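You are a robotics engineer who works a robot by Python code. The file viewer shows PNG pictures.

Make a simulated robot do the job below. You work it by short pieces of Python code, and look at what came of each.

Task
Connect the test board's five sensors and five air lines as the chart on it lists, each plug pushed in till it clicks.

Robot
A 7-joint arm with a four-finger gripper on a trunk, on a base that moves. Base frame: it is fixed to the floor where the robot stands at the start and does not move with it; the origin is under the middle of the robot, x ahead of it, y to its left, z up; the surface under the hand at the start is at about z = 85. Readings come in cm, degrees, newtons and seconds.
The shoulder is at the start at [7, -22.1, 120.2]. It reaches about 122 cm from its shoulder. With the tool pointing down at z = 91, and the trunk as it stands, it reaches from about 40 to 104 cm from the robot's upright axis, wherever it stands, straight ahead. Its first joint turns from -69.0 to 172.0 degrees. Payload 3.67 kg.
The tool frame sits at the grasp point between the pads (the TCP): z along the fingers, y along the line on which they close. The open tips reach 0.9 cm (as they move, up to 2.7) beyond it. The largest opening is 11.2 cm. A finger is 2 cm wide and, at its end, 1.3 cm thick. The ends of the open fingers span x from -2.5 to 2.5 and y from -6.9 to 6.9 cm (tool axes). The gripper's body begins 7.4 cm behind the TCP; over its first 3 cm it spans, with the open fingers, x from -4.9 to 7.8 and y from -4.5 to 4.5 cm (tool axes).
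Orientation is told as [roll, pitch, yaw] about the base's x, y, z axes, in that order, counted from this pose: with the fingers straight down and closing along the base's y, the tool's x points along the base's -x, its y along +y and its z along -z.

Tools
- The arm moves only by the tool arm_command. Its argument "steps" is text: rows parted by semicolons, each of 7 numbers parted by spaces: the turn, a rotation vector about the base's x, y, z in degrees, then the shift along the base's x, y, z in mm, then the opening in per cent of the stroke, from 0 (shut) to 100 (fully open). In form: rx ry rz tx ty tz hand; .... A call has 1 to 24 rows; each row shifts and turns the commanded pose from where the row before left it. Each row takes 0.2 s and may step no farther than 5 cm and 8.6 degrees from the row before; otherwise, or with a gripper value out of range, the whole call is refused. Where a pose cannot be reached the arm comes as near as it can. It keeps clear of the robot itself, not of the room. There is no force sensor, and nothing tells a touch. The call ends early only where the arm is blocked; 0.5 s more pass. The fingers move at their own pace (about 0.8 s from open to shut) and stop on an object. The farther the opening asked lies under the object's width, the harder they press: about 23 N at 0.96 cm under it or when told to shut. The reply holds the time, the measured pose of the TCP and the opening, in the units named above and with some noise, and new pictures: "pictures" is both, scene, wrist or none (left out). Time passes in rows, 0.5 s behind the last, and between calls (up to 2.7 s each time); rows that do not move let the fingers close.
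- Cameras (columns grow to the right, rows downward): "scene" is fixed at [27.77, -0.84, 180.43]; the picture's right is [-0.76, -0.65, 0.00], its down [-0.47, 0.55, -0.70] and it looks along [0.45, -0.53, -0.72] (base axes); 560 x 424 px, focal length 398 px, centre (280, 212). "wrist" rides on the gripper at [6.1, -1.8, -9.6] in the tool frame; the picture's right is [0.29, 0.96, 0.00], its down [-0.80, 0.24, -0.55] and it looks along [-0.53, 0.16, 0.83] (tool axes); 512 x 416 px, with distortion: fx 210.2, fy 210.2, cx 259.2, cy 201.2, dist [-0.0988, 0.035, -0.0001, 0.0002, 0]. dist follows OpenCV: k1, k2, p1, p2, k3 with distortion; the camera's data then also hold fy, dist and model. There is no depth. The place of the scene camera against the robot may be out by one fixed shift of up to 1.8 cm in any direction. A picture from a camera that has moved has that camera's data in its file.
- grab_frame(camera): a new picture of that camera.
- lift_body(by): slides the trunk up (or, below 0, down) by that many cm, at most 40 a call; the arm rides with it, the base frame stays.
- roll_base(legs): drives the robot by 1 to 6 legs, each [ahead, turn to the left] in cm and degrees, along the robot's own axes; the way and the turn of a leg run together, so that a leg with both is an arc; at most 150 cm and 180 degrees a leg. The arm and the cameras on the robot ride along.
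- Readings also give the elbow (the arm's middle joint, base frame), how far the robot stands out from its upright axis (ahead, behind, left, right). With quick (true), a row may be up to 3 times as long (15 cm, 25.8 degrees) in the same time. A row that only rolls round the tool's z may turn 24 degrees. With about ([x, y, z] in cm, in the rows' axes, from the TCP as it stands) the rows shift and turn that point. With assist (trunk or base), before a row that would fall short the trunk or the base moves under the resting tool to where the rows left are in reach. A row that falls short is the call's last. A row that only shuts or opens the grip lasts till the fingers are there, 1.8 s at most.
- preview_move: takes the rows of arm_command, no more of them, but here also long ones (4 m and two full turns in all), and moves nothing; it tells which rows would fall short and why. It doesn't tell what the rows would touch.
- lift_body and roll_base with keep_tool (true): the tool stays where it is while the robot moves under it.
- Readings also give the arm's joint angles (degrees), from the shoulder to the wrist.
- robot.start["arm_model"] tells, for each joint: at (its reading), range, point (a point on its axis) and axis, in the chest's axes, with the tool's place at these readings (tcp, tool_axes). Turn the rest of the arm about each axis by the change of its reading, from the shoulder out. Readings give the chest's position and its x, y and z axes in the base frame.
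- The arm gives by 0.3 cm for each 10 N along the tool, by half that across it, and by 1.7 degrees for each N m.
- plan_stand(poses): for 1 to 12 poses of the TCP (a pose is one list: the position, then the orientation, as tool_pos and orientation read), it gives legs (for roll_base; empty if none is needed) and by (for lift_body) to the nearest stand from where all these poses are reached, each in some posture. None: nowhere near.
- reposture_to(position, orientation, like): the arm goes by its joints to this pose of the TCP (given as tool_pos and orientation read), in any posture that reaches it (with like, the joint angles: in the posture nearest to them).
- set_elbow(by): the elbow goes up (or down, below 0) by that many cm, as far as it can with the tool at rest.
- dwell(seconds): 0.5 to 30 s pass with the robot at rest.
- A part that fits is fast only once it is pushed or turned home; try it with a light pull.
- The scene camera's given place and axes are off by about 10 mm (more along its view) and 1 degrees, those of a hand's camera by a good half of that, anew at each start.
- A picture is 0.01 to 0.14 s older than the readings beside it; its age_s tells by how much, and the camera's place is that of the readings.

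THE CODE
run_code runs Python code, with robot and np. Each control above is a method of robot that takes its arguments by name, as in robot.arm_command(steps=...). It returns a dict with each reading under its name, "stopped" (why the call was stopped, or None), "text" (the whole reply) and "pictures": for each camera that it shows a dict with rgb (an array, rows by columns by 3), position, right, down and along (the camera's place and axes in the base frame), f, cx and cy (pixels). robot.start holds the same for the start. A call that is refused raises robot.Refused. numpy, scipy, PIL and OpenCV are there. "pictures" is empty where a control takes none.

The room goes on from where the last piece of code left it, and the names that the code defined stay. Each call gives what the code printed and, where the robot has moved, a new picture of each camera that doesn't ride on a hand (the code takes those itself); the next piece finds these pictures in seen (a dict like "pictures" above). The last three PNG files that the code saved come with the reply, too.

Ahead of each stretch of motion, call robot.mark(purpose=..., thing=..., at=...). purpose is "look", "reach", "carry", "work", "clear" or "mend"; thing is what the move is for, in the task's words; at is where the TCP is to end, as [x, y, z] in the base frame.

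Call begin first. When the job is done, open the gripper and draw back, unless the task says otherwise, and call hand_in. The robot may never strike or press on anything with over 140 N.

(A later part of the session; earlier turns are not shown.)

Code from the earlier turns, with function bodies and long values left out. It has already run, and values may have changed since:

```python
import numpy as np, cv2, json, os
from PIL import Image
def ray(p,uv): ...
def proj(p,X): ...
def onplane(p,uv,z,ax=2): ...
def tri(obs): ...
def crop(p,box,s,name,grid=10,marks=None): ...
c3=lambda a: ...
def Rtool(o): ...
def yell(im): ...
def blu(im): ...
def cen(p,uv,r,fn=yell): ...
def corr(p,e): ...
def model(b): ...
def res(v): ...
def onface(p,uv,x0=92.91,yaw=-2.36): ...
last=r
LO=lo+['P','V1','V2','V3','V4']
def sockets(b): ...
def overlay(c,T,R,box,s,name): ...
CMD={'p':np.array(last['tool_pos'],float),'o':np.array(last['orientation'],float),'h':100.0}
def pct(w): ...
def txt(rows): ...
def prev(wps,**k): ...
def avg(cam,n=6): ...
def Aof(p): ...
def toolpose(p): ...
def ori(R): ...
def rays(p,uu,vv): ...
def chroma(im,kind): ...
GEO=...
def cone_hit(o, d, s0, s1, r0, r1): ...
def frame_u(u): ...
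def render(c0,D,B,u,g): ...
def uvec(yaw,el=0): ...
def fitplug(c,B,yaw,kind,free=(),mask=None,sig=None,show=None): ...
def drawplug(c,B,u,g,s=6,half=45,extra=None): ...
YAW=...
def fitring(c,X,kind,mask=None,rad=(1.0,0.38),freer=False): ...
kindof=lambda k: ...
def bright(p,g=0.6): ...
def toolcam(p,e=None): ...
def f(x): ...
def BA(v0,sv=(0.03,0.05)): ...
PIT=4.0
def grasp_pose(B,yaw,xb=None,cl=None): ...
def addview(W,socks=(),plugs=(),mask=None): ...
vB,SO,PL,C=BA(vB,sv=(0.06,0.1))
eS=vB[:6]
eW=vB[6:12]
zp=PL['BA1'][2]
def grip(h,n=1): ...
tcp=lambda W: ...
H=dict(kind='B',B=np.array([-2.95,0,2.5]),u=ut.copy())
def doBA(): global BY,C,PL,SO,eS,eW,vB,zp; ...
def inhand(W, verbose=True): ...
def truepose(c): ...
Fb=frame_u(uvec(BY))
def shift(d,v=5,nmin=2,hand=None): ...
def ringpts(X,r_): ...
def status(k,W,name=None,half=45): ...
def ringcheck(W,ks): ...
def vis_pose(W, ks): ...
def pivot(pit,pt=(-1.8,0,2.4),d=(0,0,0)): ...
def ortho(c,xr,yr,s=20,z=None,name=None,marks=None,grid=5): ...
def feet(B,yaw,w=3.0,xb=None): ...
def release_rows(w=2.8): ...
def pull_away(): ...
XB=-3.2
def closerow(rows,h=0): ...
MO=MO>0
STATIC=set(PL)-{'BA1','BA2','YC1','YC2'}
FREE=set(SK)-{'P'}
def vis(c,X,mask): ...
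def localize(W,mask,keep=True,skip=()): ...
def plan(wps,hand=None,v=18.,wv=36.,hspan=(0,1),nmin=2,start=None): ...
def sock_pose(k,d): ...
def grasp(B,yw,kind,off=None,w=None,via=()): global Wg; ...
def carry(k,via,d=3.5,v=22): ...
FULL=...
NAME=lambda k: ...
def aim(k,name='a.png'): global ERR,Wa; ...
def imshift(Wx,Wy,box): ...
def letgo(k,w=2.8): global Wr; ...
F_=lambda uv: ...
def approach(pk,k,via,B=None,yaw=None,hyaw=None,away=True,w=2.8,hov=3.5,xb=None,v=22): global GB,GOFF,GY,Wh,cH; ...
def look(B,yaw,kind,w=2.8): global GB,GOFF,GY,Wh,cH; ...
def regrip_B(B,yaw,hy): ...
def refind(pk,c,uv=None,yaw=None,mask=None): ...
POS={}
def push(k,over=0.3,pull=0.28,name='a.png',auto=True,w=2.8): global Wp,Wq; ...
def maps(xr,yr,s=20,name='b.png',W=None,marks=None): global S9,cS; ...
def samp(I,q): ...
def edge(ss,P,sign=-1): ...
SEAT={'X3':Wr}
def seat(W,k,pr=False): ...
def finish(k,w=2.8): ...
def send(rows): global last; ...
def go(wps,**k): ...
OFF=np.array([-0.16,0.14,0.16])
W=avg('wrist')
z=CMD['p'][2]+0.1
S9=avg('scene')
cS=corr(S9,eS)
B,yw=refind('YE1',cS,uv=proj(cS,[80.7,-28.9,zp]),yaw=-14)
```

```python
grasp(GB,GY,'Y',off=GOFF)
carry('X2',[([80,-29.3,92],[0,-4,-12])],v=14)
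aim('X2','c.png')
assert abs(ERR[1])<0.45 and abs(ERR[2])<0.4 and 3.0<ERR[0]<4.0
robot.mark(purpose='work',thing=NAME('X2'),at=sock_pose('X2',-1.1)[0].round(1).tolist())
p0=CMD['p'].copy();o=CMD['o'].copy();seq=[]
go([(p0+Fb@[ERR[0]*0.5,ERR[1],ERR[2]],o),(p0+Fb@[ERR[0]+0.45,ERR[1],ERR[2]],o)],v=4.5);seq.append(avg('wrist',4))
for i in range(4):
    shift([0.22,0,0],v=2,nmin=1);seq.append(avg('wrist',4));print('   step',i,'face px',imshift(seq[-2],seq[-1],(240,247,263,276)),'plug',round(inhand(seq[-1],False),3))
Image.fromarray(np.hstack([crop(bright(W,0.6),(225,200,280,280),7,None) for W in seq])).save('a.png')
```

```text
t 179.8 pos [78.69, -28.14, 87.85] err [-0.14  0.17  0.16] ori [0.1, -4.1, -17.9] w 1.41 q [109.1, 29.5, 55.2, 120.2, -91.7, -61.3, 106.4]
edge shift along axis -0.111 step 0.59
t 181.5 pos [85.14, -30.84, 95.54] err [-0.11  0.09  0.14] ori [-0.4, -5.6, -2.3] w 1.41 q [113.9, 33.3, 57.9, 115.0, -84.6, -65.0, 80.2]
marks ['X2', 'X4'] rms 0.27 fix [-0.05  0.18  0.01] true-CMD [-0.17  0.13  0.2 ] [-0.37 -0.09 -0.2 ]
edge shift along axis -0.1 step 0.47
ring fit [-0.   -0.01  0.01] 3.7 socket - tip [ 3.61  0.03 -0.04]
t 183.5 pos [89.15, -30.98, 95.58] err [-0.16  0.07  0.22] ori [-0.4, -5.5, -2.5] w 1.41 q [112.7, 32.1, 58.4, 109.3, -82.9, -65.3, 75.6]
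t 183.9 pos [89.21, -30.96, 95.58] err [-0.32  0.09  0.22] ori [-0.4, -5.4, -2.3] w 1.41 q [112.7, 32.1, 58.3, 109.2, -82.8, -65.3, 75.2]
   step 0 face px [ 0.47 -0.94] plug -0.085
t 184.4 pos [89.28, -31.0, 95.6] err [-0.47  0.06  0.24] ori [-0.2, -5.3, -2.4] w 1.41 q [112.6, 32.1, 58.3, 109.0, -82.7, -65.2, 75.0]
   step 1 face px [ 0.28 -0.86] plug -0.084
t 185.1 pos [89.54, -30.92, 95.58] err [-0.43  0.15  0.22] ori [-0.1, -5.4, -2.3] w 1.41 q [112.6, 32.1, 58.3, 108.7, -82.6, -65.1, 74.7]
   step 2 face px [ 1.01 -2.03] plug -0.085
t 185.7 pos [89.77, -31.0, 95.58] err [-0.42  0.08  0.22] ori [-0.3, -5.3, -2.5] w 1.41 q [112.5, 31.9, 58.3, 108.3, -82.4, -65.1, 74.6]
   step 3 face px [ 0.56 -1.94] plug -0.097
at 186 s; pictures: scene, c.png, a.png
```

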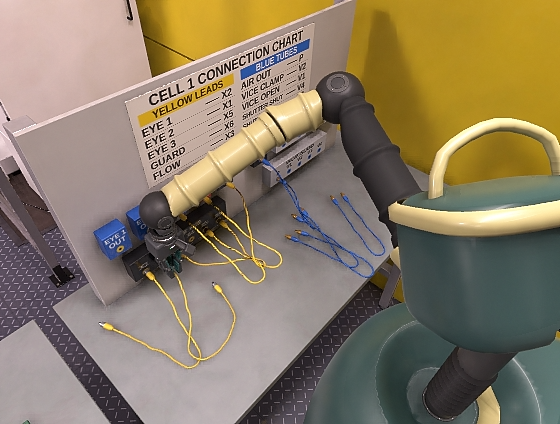

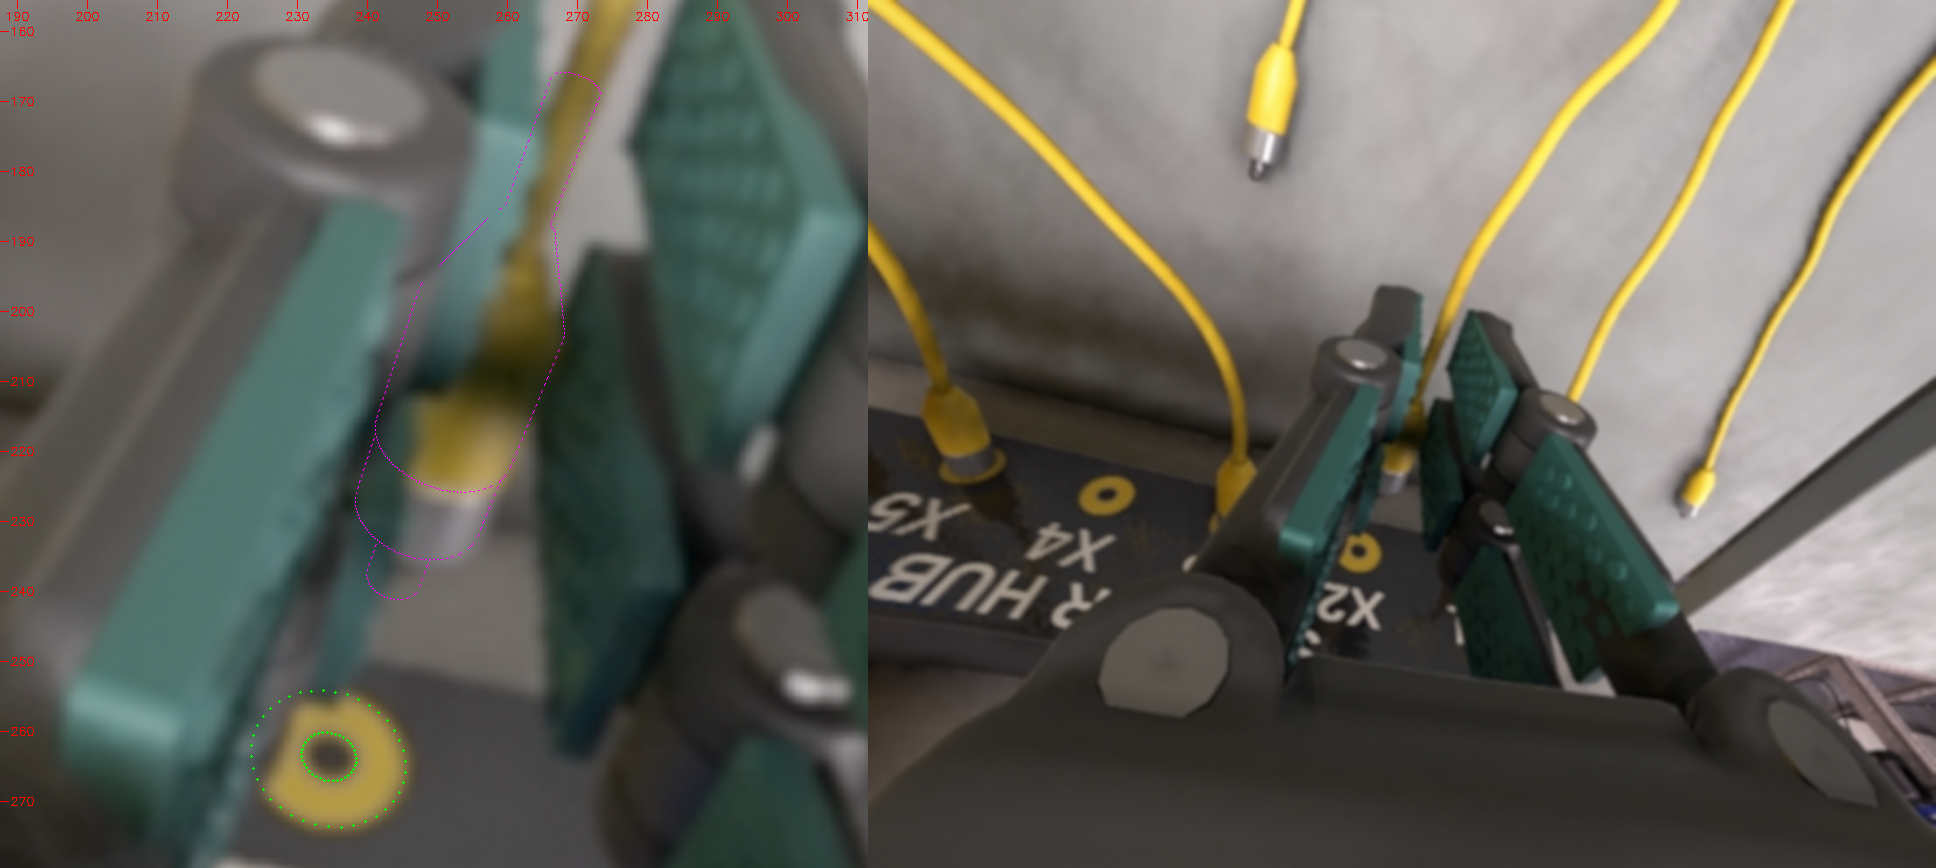

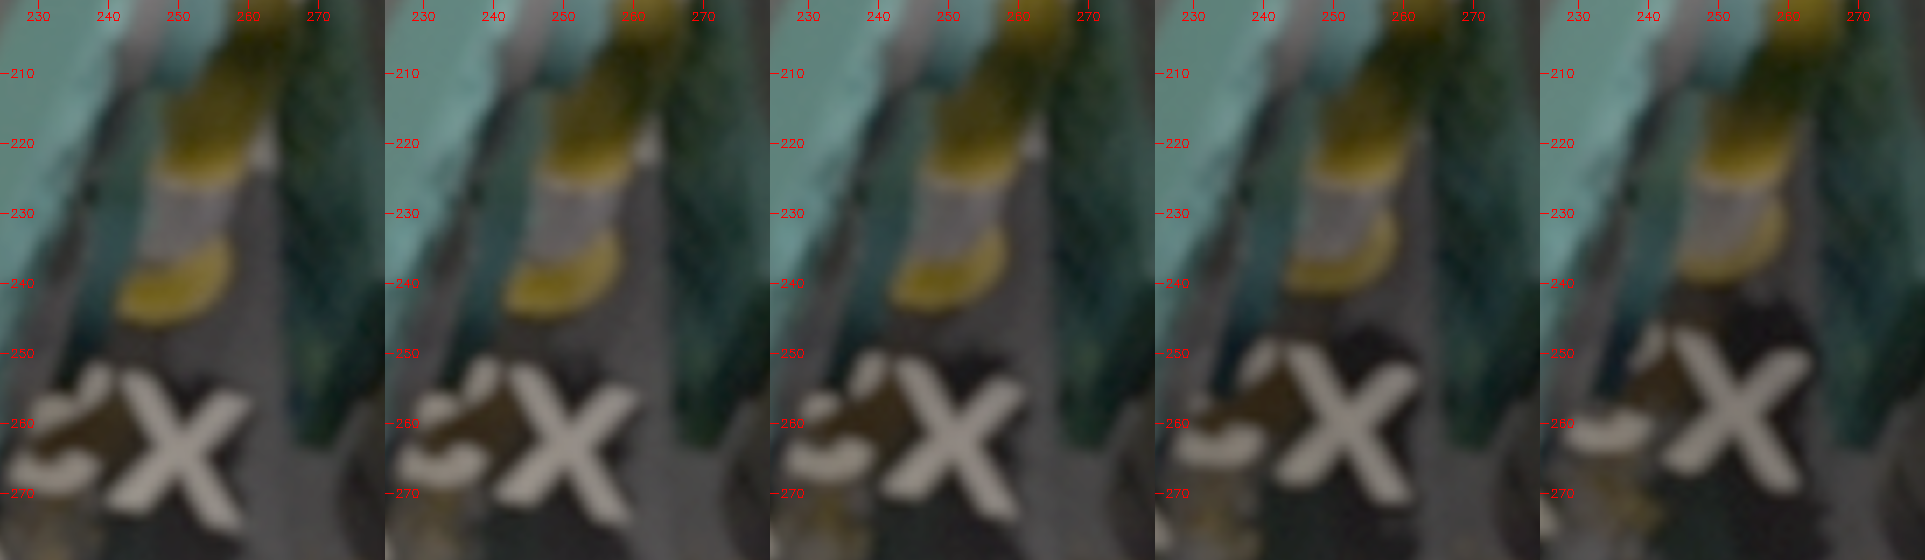

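```python
for i in range(3):
    shift([0.16,0,0],v=2,nmin=1);seq.append(avg('wrist',4));d=imshift(seq[-2],seq[-1],(240,244,263,274));print('   step',i,'face px',d,'plug',round(inhand(seq[-1],False),3))
    if i and abs(d[1])<0.3: break
Image.fromarray(np.hstack([crop(bright(W,0.6),(225,200,280,280),7,None) for W in seq[3:]])).save('a.png')
```

```text
t 186.0 pos [89.77, -30.99, 95.59] err [-0.58  0.1   0.23] ori [-0.2, -5.2, -2.5] w 1.41 q [112.5, 31.8, 58.3, 108.1, -82.2, -65.2, 74.5]
   step 0 face px [-0.   -0.06] plug -0.093
t 186.6 pos [89.75, -31.01, 95.44] err [-0.76  0.08  0.08] ori [-0.1, -4.8, -2.4] w 1.41 q [112.1, 32.1, 58.9, 107.8, -82.0, -65.7, 74.0]
   step 1 face px [ 0.3 -0. ] plug -0.156
at 187 s; pictures: scene, a.png
```

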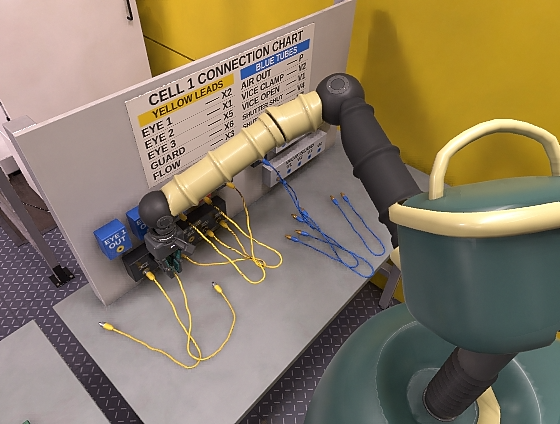

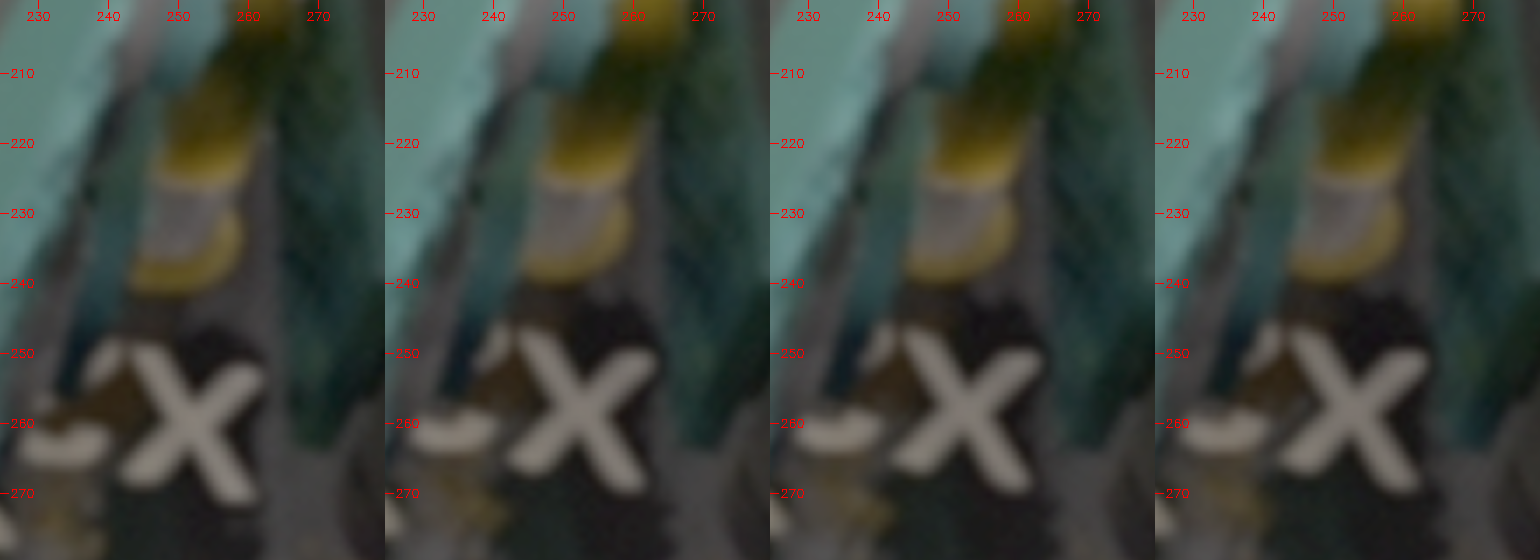

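```python
seq2=[seq[-1]]
for d in(0.75,0.13,0.13):
    shift([-d,0,0],v=3,nmin=1 if d<0.5 else 2);seq2.append(avg('wrist',4));m=imshift(seq2[-2],seq2[-1],(240,244,263,274));print('   pull',d,'face px',m,'plug',round(inhand(seq2[-1],False),3))
    if m[1]>0.8: break
Image.fromarray(np.hstack([crop(bright(W,0.6),(225,200,280,280),7,None) for W in seq2])).save('a.png')
```

```text
t 187.2 pos [89.85, -30.98, 95.46] err [0.09 0.08 0.1 ] ori [0.0, -5.6, -2.4] w 1.41 q [112.4, 32.2, 58.6, 108.6, -82.9, -65.2, 74.8]
   pull 0.75 face px [0.   0.35] plug -0.156
t 187.6 pos [89.83, -30.98, 95.46] err [0.2  0.08 0.1 ] ori [-0.1, -5.8, -2.5] w 1.41 q [112.5, 32.2, 58.5, 108.7, -83.1, -65.1, 75.0]
   pull 0.13 face px [0.01 0.07] plug -0.151
t 187.9 pos [89.82, -30.99, 95.46] err [0.32 0.06 0.1 ] ori [-0.1, -5.8, -2.5] w 1.41 q [112.5, 32.2, 58.5, 108.7, -83.1, -65.1, 75.0]
   pull 0.13 face px [-0.02  0.11] plug -0.147
at 188 s; pictures: scene, a.png
```

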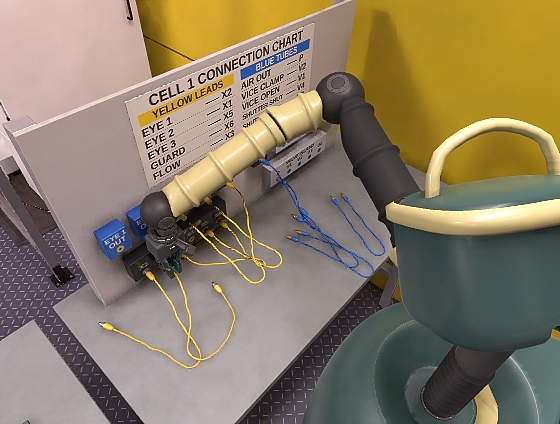

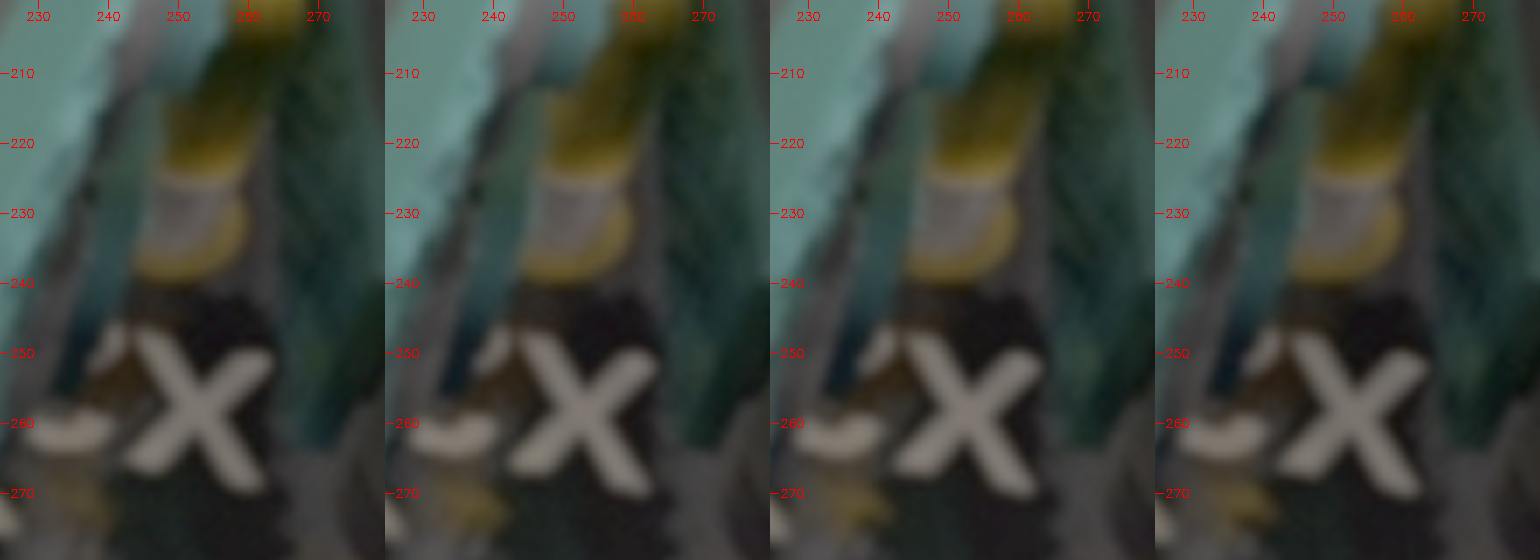

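```python
print(GEO,H,STATIC,FREE,FULL,LO,PIT,XB,PL,YAW)
S=avg('scene',6);W=avg('wrist',4)
Image.fromarray(cv2.resize(S['rgb'].astype(np.uint8),None,fx=2.5,fy=2.5,interpolation=cv2.INTER_CUBIC)).save('a.png')
Image.fromarray(cv2.resize(W['rgb'].astype(np.uint8),None,fx=2,fy=2,interpolation=cv2.INTER_CUBIC)).save('b.png')
```

```text
{'Y': {'r': 0.72, 'lc': 1.68, 'lb': 2.7, 'rt': 0.3, 'rc': 0.68, 'ln': 1.05, 'rp': 0.3, 'lp': 1.1, 'rw': 0.22}, 'B': {'r': 0.72, 'lc': 1.62, 'lb': 2.62, 'rt': 0.3, 'rc': 0.7, 'ln': 1.1, 'rp': 0.3, 'lp': 1.1, 'rw': 0.22}} {'kind': 'Y', 'B': array([-3.2       ,  0.        ,  2.50719095]), 'u': array([-0.99756405,  0.        ,  0.06975647])} {'BB2', 'YA1', 'BD2', 'BE1', 'BC2', 'BB1', 'BC1', 'BD1'} {'CLAMP', 'VOPEN', 'V1', 'X4', 'EYE1', 'SHUT', 'EYE2', 'V4', 'SOPEN', 'V3', 'X2', 'V2'} {'AIR': 'AIR OUT', 'CLAMP': 'VICE CLAMP', 'VOPEN': 'VICE OPEN', 'SHUT': 'SHUTTER SHUT', 'SOPEN': 'SHUTTER OPEN', 'EYE1': 'EYE 1', 'EYE2': 'EYE 2', 'EYE3': 'EYE 3'} ['X1', 'X2', 'X3', 'X4', 'X5', 'X6', 'P', 'V1', 'V2', 'V3', 'V4'] 4.0 -3.2 {'YA1': array([ 92.84862587, -13.21573133,  85.60773409]), 'YA2': array([ 93.27458016, -17.36567565,  85.60773409]), 'YB1': array([ 75.8       , -22.        ,  85.60773409]), 'YB2': array([ 78.8739433 , -35.55436676,  85.60773409]), 'YC1': array([ 77.50610614, -40.25328326,  85.60773409]), 'YC2': array([ 79.02329557, -44.12887948,  85.60773409]), 'YD1': array([ 90.28407695, -58.69891209,  85.60773409]), 'YD2': array([ 89.2181568 , -62.74404825,  85.60773409]), 'BA2': array([ 91.1831016 , -27.90012763,  85.60773409]), 'BA1': array([ 86.98975293, -27.67792037,  85.60773409]), 'BD1': array([ 74.87189442, -89.4724582 ,  85.60773409]), 'BD2': array([ 73.03864752, -93.20609381,  85.60773409]), 'YE1': array([ 84.41268282, -86.77509376,  85.60773409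]), 'YE2': array([ 88.59637806, -86.83930524,  85.60773409]), 'BC1': array([ 75.05235857, -66.70306188,  85.60773409]), 'BC2': array([ 73.8755781 , -70.73356749,  85.60773409]), 'BB1': array([ 79.13431806, -74.69703668,  85.60773409]), 'BB2': array([ 79.26828318, -77.97695102,  85.60773409]), 'BE1': array([  76.05479861, -107.4837871 ,   85.60773409])} {'YA1': 3, 'YA2': 3, 'YB1': 23, 'YB2': 22.5, 'YC1': 21.3, 'YC2': 22, 'YD1': -12, 'YD2': -11.5, 'BA1': 87, 'BA2': 90, 'BD1': -27.4, 'BD2': -27.5, 'YE1': 88, 'YE2': 88, 'BC1': 15, 'BC2': 17.5, 'BB1': 2, 'BB2': -17.5, 'BE1': -20.4}
at 188 s; pictures: a.png, b.png
```

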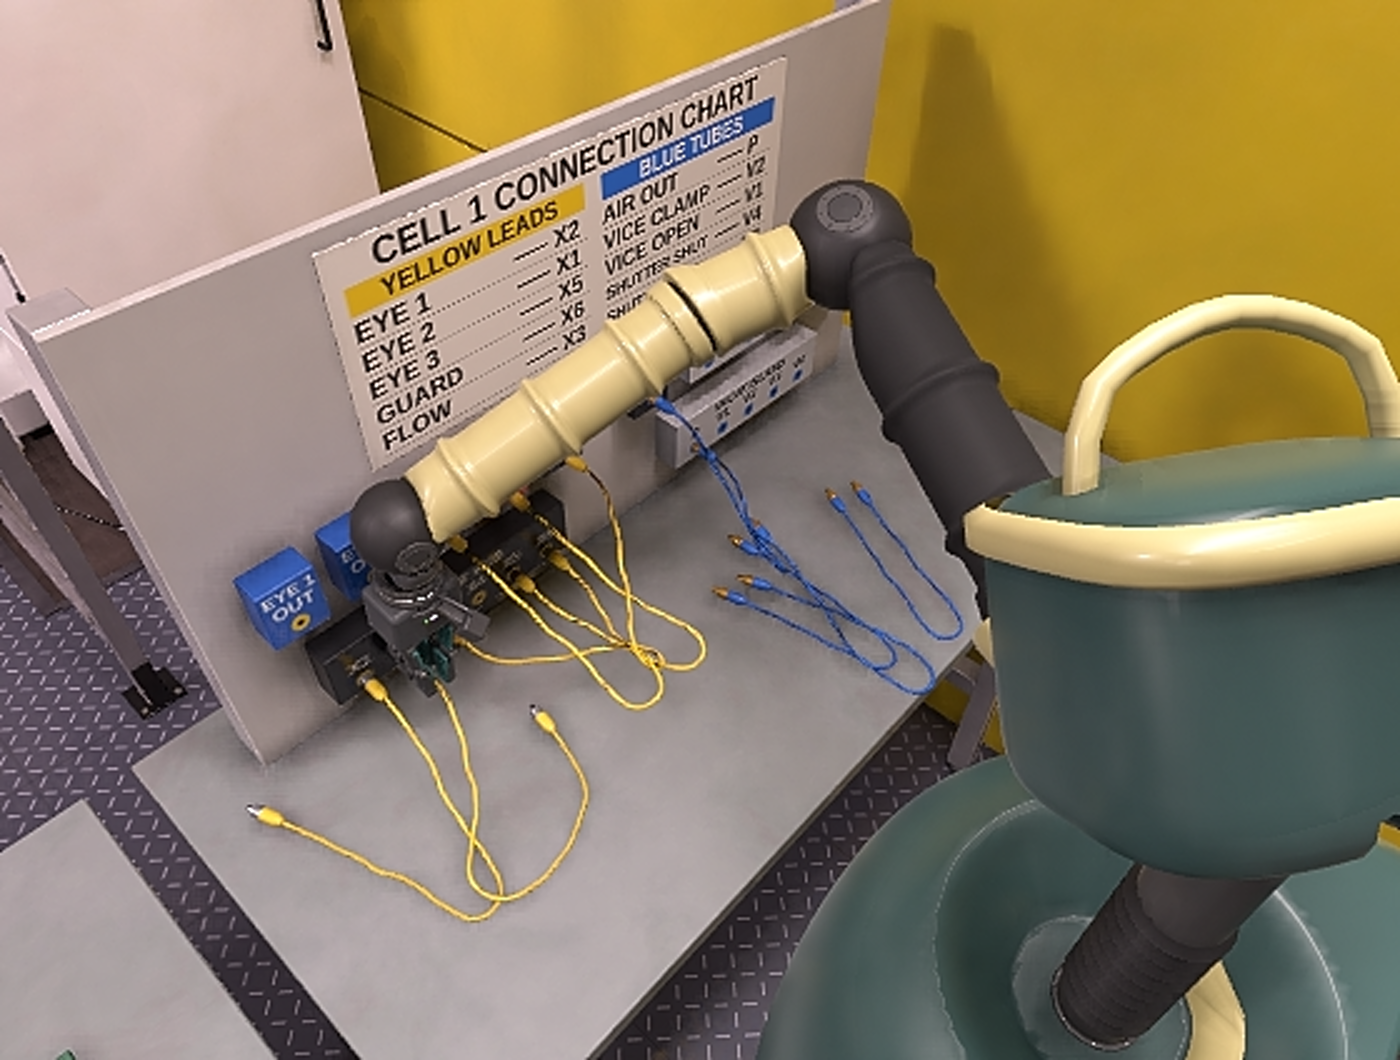

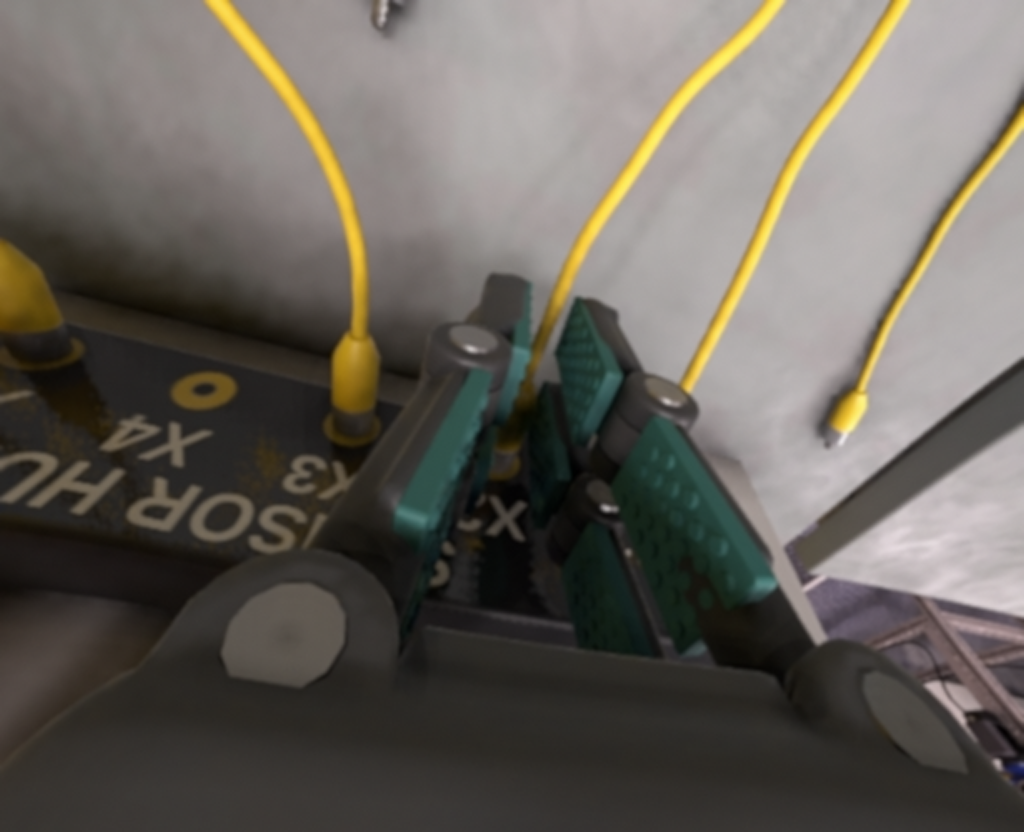

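```python
o=letgo('X2');SEAT['X2']=Wr;seat(Wr,'X2');print(list(SEAT))
Image.fromarray(np.hstack([o]+[crop(bright(SEAT[k],0.6),(215,175,295,285),7,None) for k in ['X1'] if k in SEAT])).save('a.png')
Image.fromarray(cv2.resize(Wr['rgb'].astype(np.uint8),None,fx=2,fy=2,interpolation=cv2.INTER_CUBIC)).save('b.png')
```

```text
t 188.6 pos [89.45, -30.82, 95.62] err [-0.05  0.23  0.26] ori [-0.2, -5.5, -2.3] w 2.78 q [112.7, 32.2, 58.5, 109.0, -82.7, -65.4, 75.0]
spring back [-0.38  0.16  0.16]
X2 body edge from face 1.17 [1.17 1.2  1.18 1.17 1.17] ring inner edge 0.65 view slope 0.96
['X3', 'EYE3', 'GUARD', 'FLOW', 'X2', 'X1']
at 189 s; pictures: scene, a.png, b.png
```

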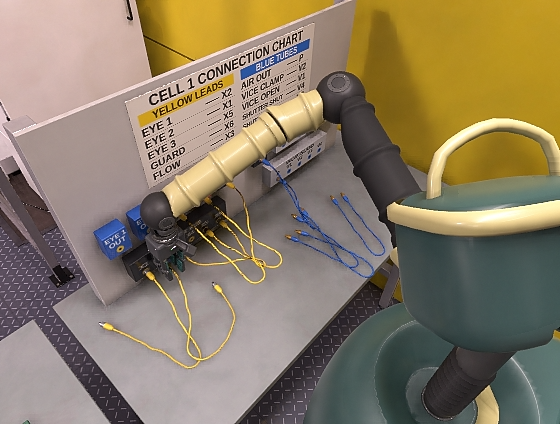

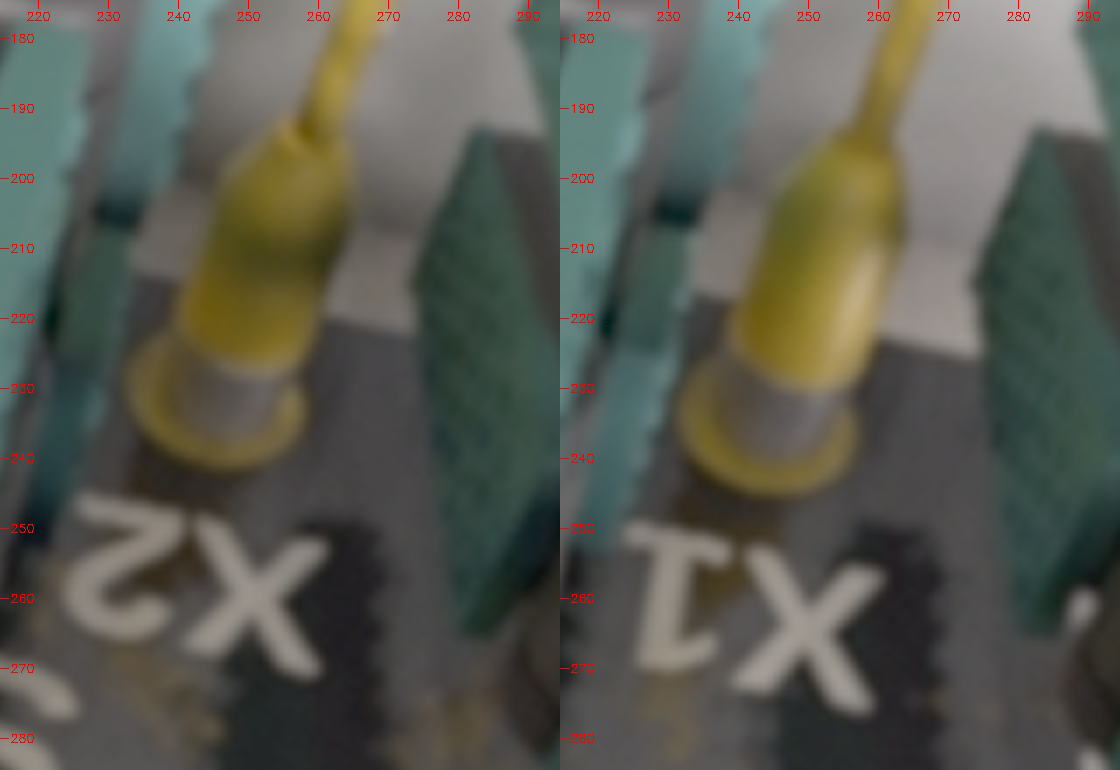

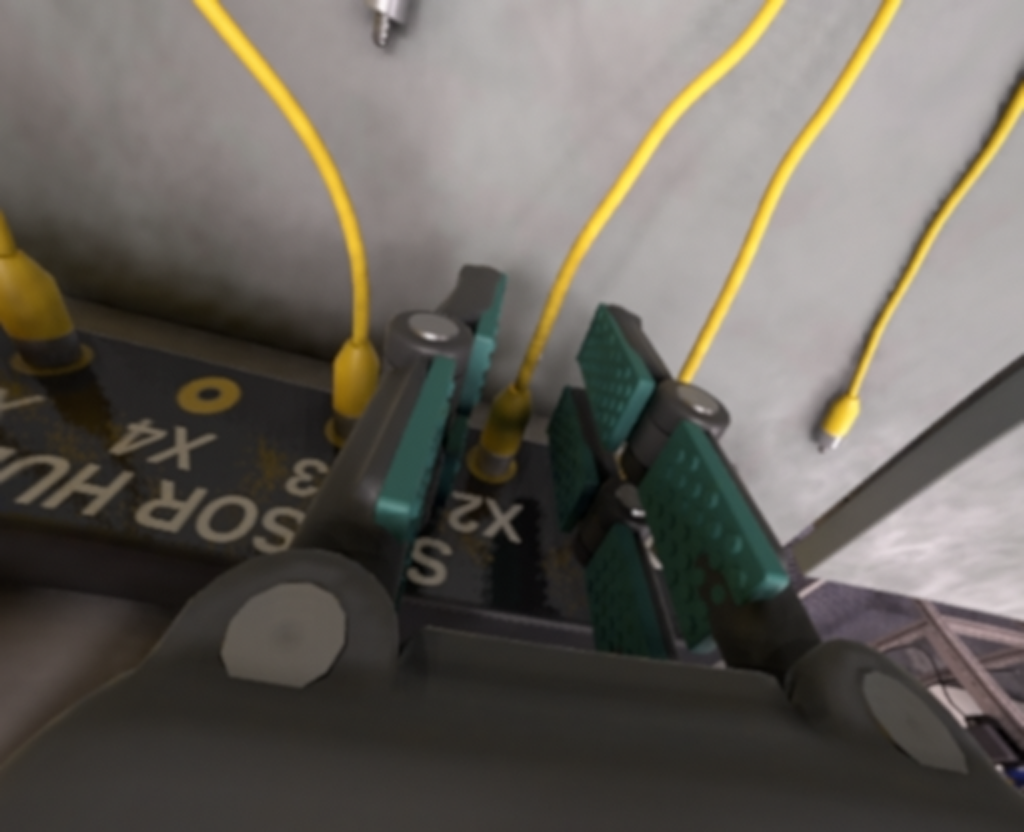

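```python
W2ref=Wr;P2ref=CMD['p']+Fb@np.array([0.38,-0.16,-0.16])-SO['X2']   # neutral grip pose relative to a socket, plug at its stop
print(Fb.T@P2ref, Fb.T@(sock_pose('X2',-1.03)[0]-OFF-SO['X2']))
o=CMD['o'].copy();T=SO['X1']+P2ref+Fb@[-0.2,0,0]
robot.mark(purpose='reach',thing=NAME('X1'),at=T.round(1).tolist())
go([(CMD['p']+Fb@[-0.5,0.2,2.5],o),(T+Fb@[-0.7,-0.2,2.6],o),(T,o)],v=12)
W1=avg('wrist',6);seat(W1,'X1')
c=localize(W1,MO)
X,e,_=fitring(corr(W1,eW),SO['X1'],'Y',rad=(0.99,0.35),mask=MO) if False else (None,None,None)
Image.fromarray(np.hstack([crop(bright(W,0.6),(215,175,295,285),7,None) for W in(W2ref,W1)])).save('a.png')
Image.fromarray(cv2.resize(W1['rgb'].astype(np.uint8),None,fx=2,fy=2,interpolation=cv2.INTER_CUBIC)).save('b.png')
```

```text
[-4.27993789 -0.25390604  1.77524857] [-4.37969699 -0.1313039   1.97266149]
t 190.5 pos [89.82, -25.97, 95.18] err [-0.04  0.06 -0.02] ori [-0.2, -5.5, -2.3] w 2.78 q [111.1, 27.1, 60.0, 106.1, -82.2, -65.3, 77.5]
X1 body edge from face 1.33 [1.31 1.33 1.34 1.33 1.31] ring inner edge 0.60 view slope 0.97
marks ['X4'] rms 0.2 fix [-0.01  0.11 -0.19] true-CMD [-0.02  0.02  0.08] [-0.3   0.15 -0.05]
at 190 s; pictures: scene, a.png, b.png
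```

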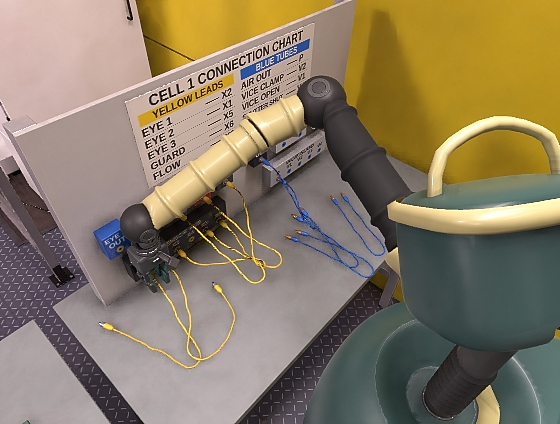

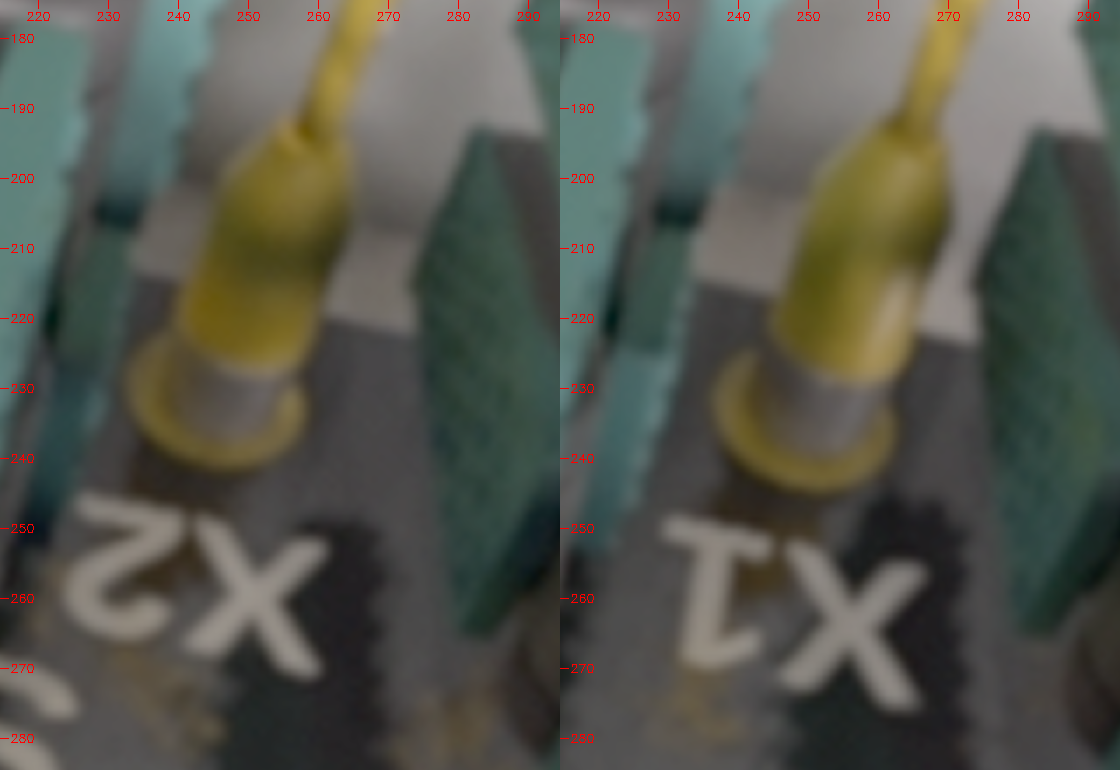

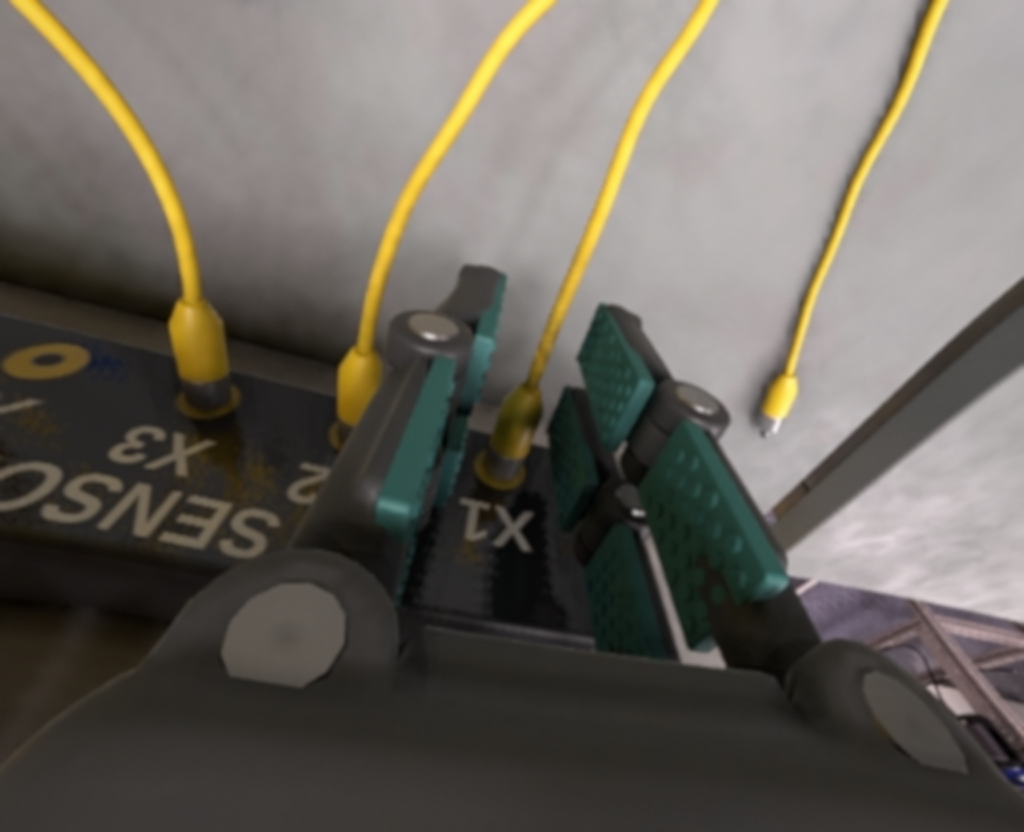

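```python
robot.mark(purpose='work',thing=NAME('X1'),at=CMD['p'].round(1).tolist())
send(closerow(plan([(CMD['p']+Fb@[0,0.06,0.1],CMD['o'])],v=3)))
Wc0=avg('wrist',6);r0=np.array(last['tool_pos']);s0=inhand(Wc0)
shift([-0.42,0,0],v=2.5);Wc1=avg('wrist',6);r1=np.array(last['tool_pos']);s1=inhand(Wc1)
print('hand moved',(Fb.T@(r1-r0)).round(2),'slid',round(s1-s0,3),'face px',imshift(Wc0,Wc1,(240,246,263,272)))
Image.fromarray(np.hstack([crop(bright(W,0.6),(215,175,295,285),7,None) for W in(Wc0,Wc1)])).save('a.png')
```

```text
t 191.4 pos [89.74, -25.81, 95.39] err [-0.13  0.16  0.09] ori [-0.2, -5.5, -2.2] w 1.41 q [111.2, 27.0, 60.0, 106.2, -82.0, -65.3, 77.5]
edge shift along axis 0.051 step 0.35
t 192.0 pos [89.71, -25.79, 95.36] err [0.26 0.16 0.06] ori [-0.1, -5.9, -2.2] w 1.41 q [111.4, 27.1, 59.9, 106.6, -82.5, -64.9, 77.9]
edge shift along axis 0.046 step 0.35
hand moved [-0.03  0.02 -0.03] slid -0.005 face px [-0.29  0.19]
at 192 s; pictures: scene, a.png
```

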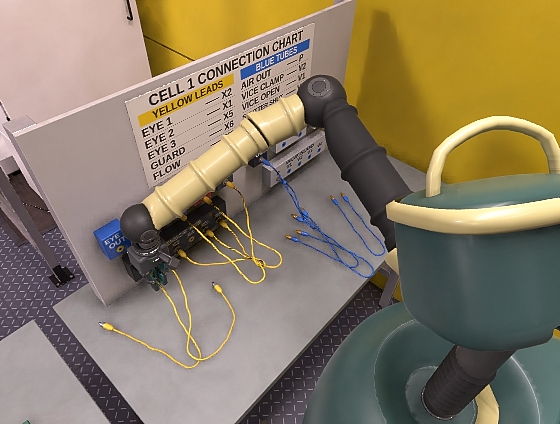

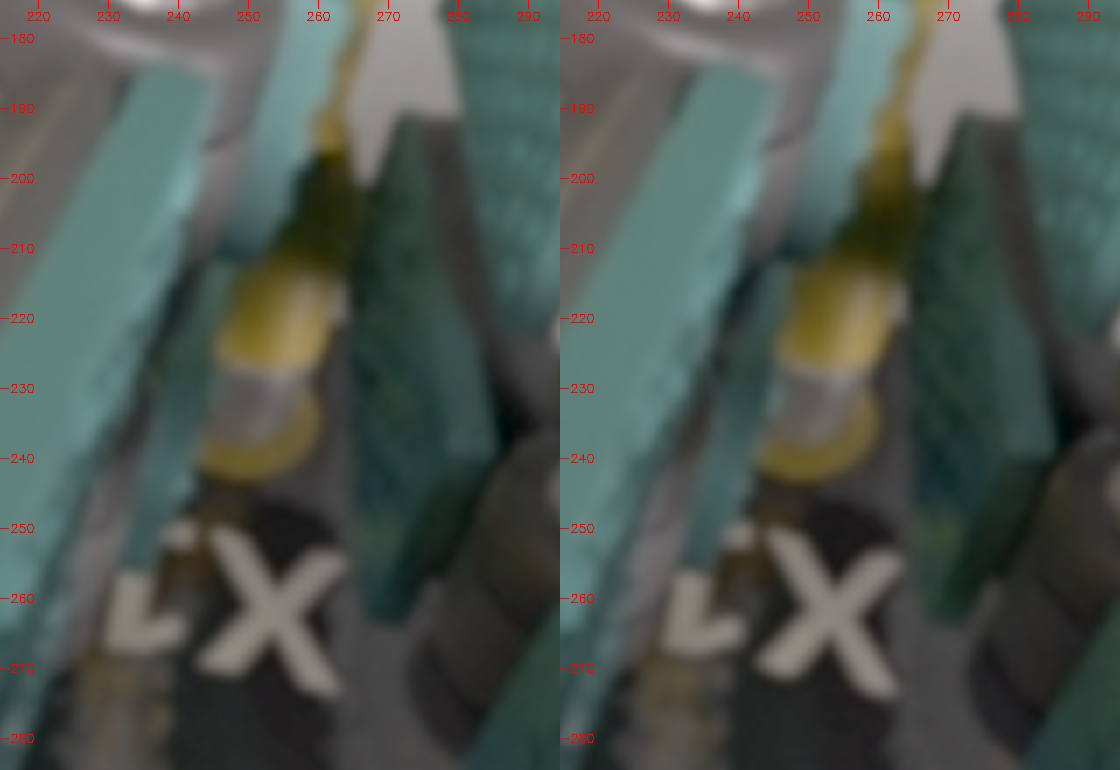

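```python
shift([0.42+0.42,0,0],v=2.5);Wc2=avg('wrist',6);r2=np.array(last['tool_pos']);s2=inhand(Wc2)
print('hand moved',(Fb.T@(r2-r0)).round(2),'slid',round(s2-s0,3),'face px',imshift(Wc0,Wc2,(240,246,263,272)))
Image.fromarray(np.hstack([crop(bright(W,0.6),(215,175,295,285),7,None) for W in(Wc0,Wc2)])).save('a.png')
```

```text
t 192.7 pos [89.73, -25.78, 95.43] err [-0.56  0.21  0.13] ori [-0.2, -5.0, -2.1] w 1.43 q [111.3, 26.9, 59.9, 105.9, -81.4, -65.3, 76.9]
edge shift along axis 0.041 step 0.34
hand moved [-0.01  0.03  0.04] slid -0.01 face px [-0.56 -0.1 ]
at 193 s; pictures: scene, a.png
```

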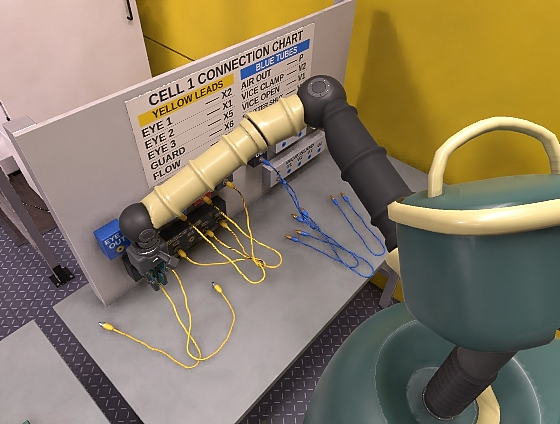

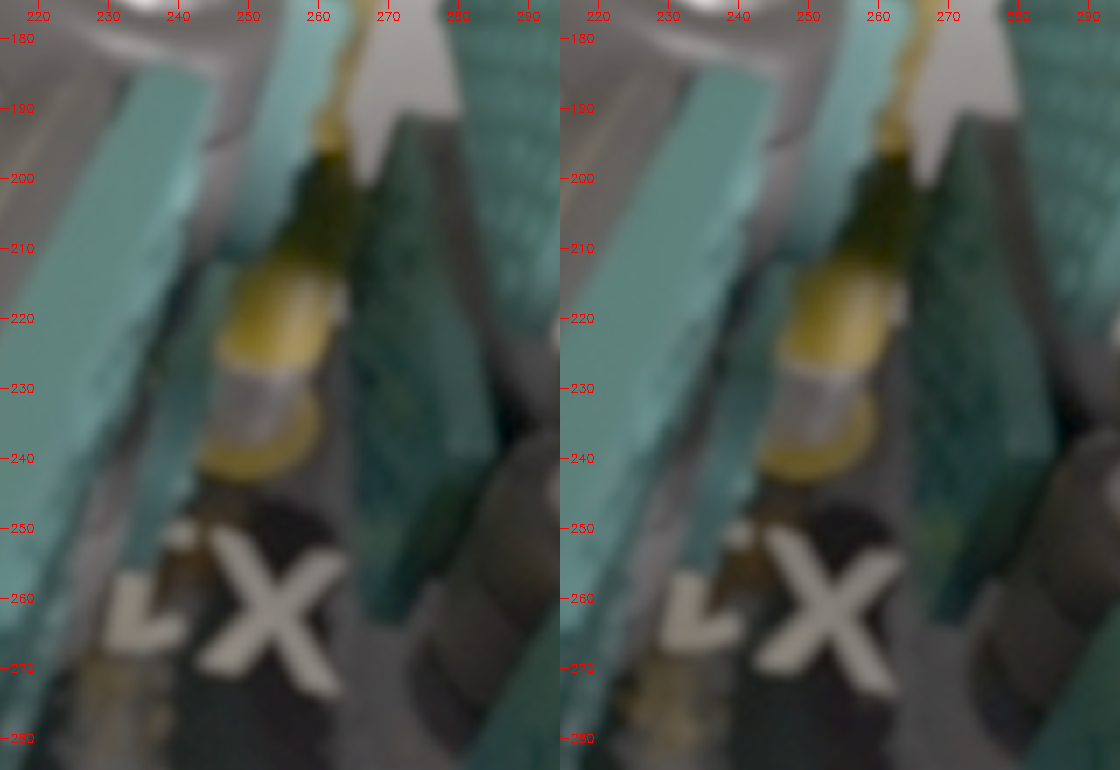

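```python
shift([0.26,0,0],v=2.0);Wc3=avg('wrist',6);r3=np.array(last['tool_pos']);s3=inhand(Wc3)
print('hand moved',(Fb.T@(r3-r0)).round(2),'slid',round(s3-s0,3),'face px',imshift(Wc0,Wc3,(240,246,263,272)))
Image.fromarray(np.hstack([crop(bright(W,0.6),(215,175,295,285),7,None) for W in(Wc0,Wc3)])).save('a.png')
```

```text
t 193.2 pos [89.88, -25.7, 95.49] err [-0.67  0.3   0.19] ori [-0.2, -4.8, -2.1] w 1.43 q [111.2, 26.8, 60.0, 105.5, -80.9, -65.4, 76.4]
edge shift along axis 0.038 step 0.33
hand moved [0.14 0.12 0.1 ] slid -0.013 face px [-0.75 -0.82]
at 193 s; pictures: scene, a.png
```

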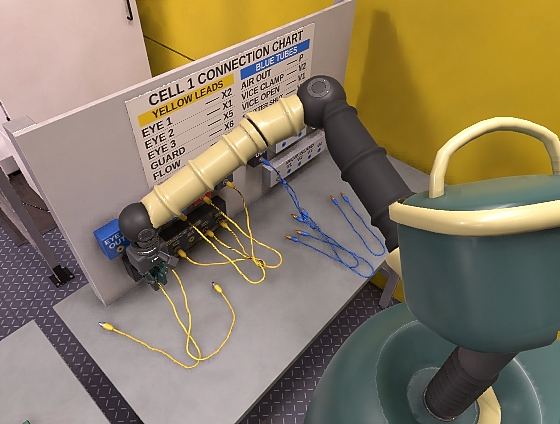

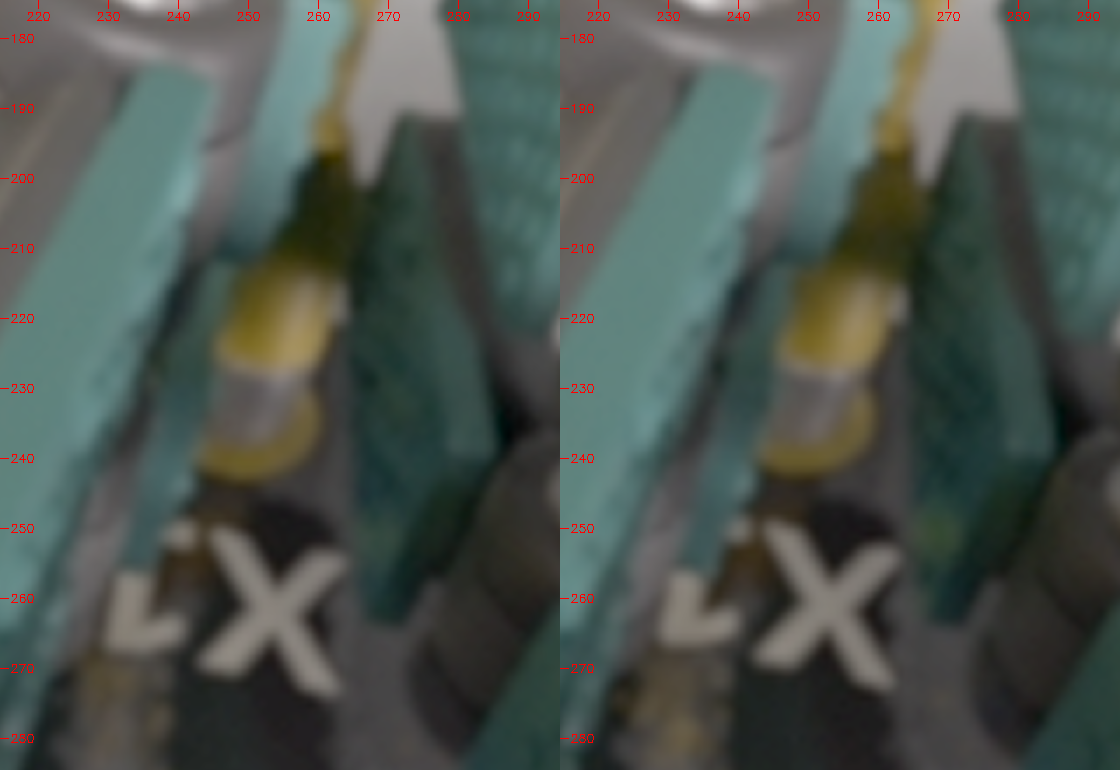

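```python
shift([0.2,0,0],v=2.0);Wc4=avg('wrist',6);r4=np.array(last['tool_pos']);s4=inhand(Wc4)
print('hand moved',(Fb.T@(r4-r0)).round(2),'slid',round(s4-s0,3),'face px',imshift(Wc0,Wc4,(240,246,263,272)))
Image.fromarray(np.hstack([crop(bright(W,0.6),(215,175,295,285),7,None) for W in(Wc0,Wc4)])).save('a.png')
```

```text
t 193.7 pos [90.05, -25.85, 95.49] err [-0.7   0.15  0.19] ori [-0.2, -4.8, -2.1] w 1.43 q [111.2, 26.7, 59.9, 105.3, -80.8, -65.4, 76.3]
edge shift along axis -0.051 step 0.33
hand moved [ 0.31 -0.03  0.1 ] slid -0.102 face px [-0.67 -1.82]
at 194 s; pictures: scene, a.png
```

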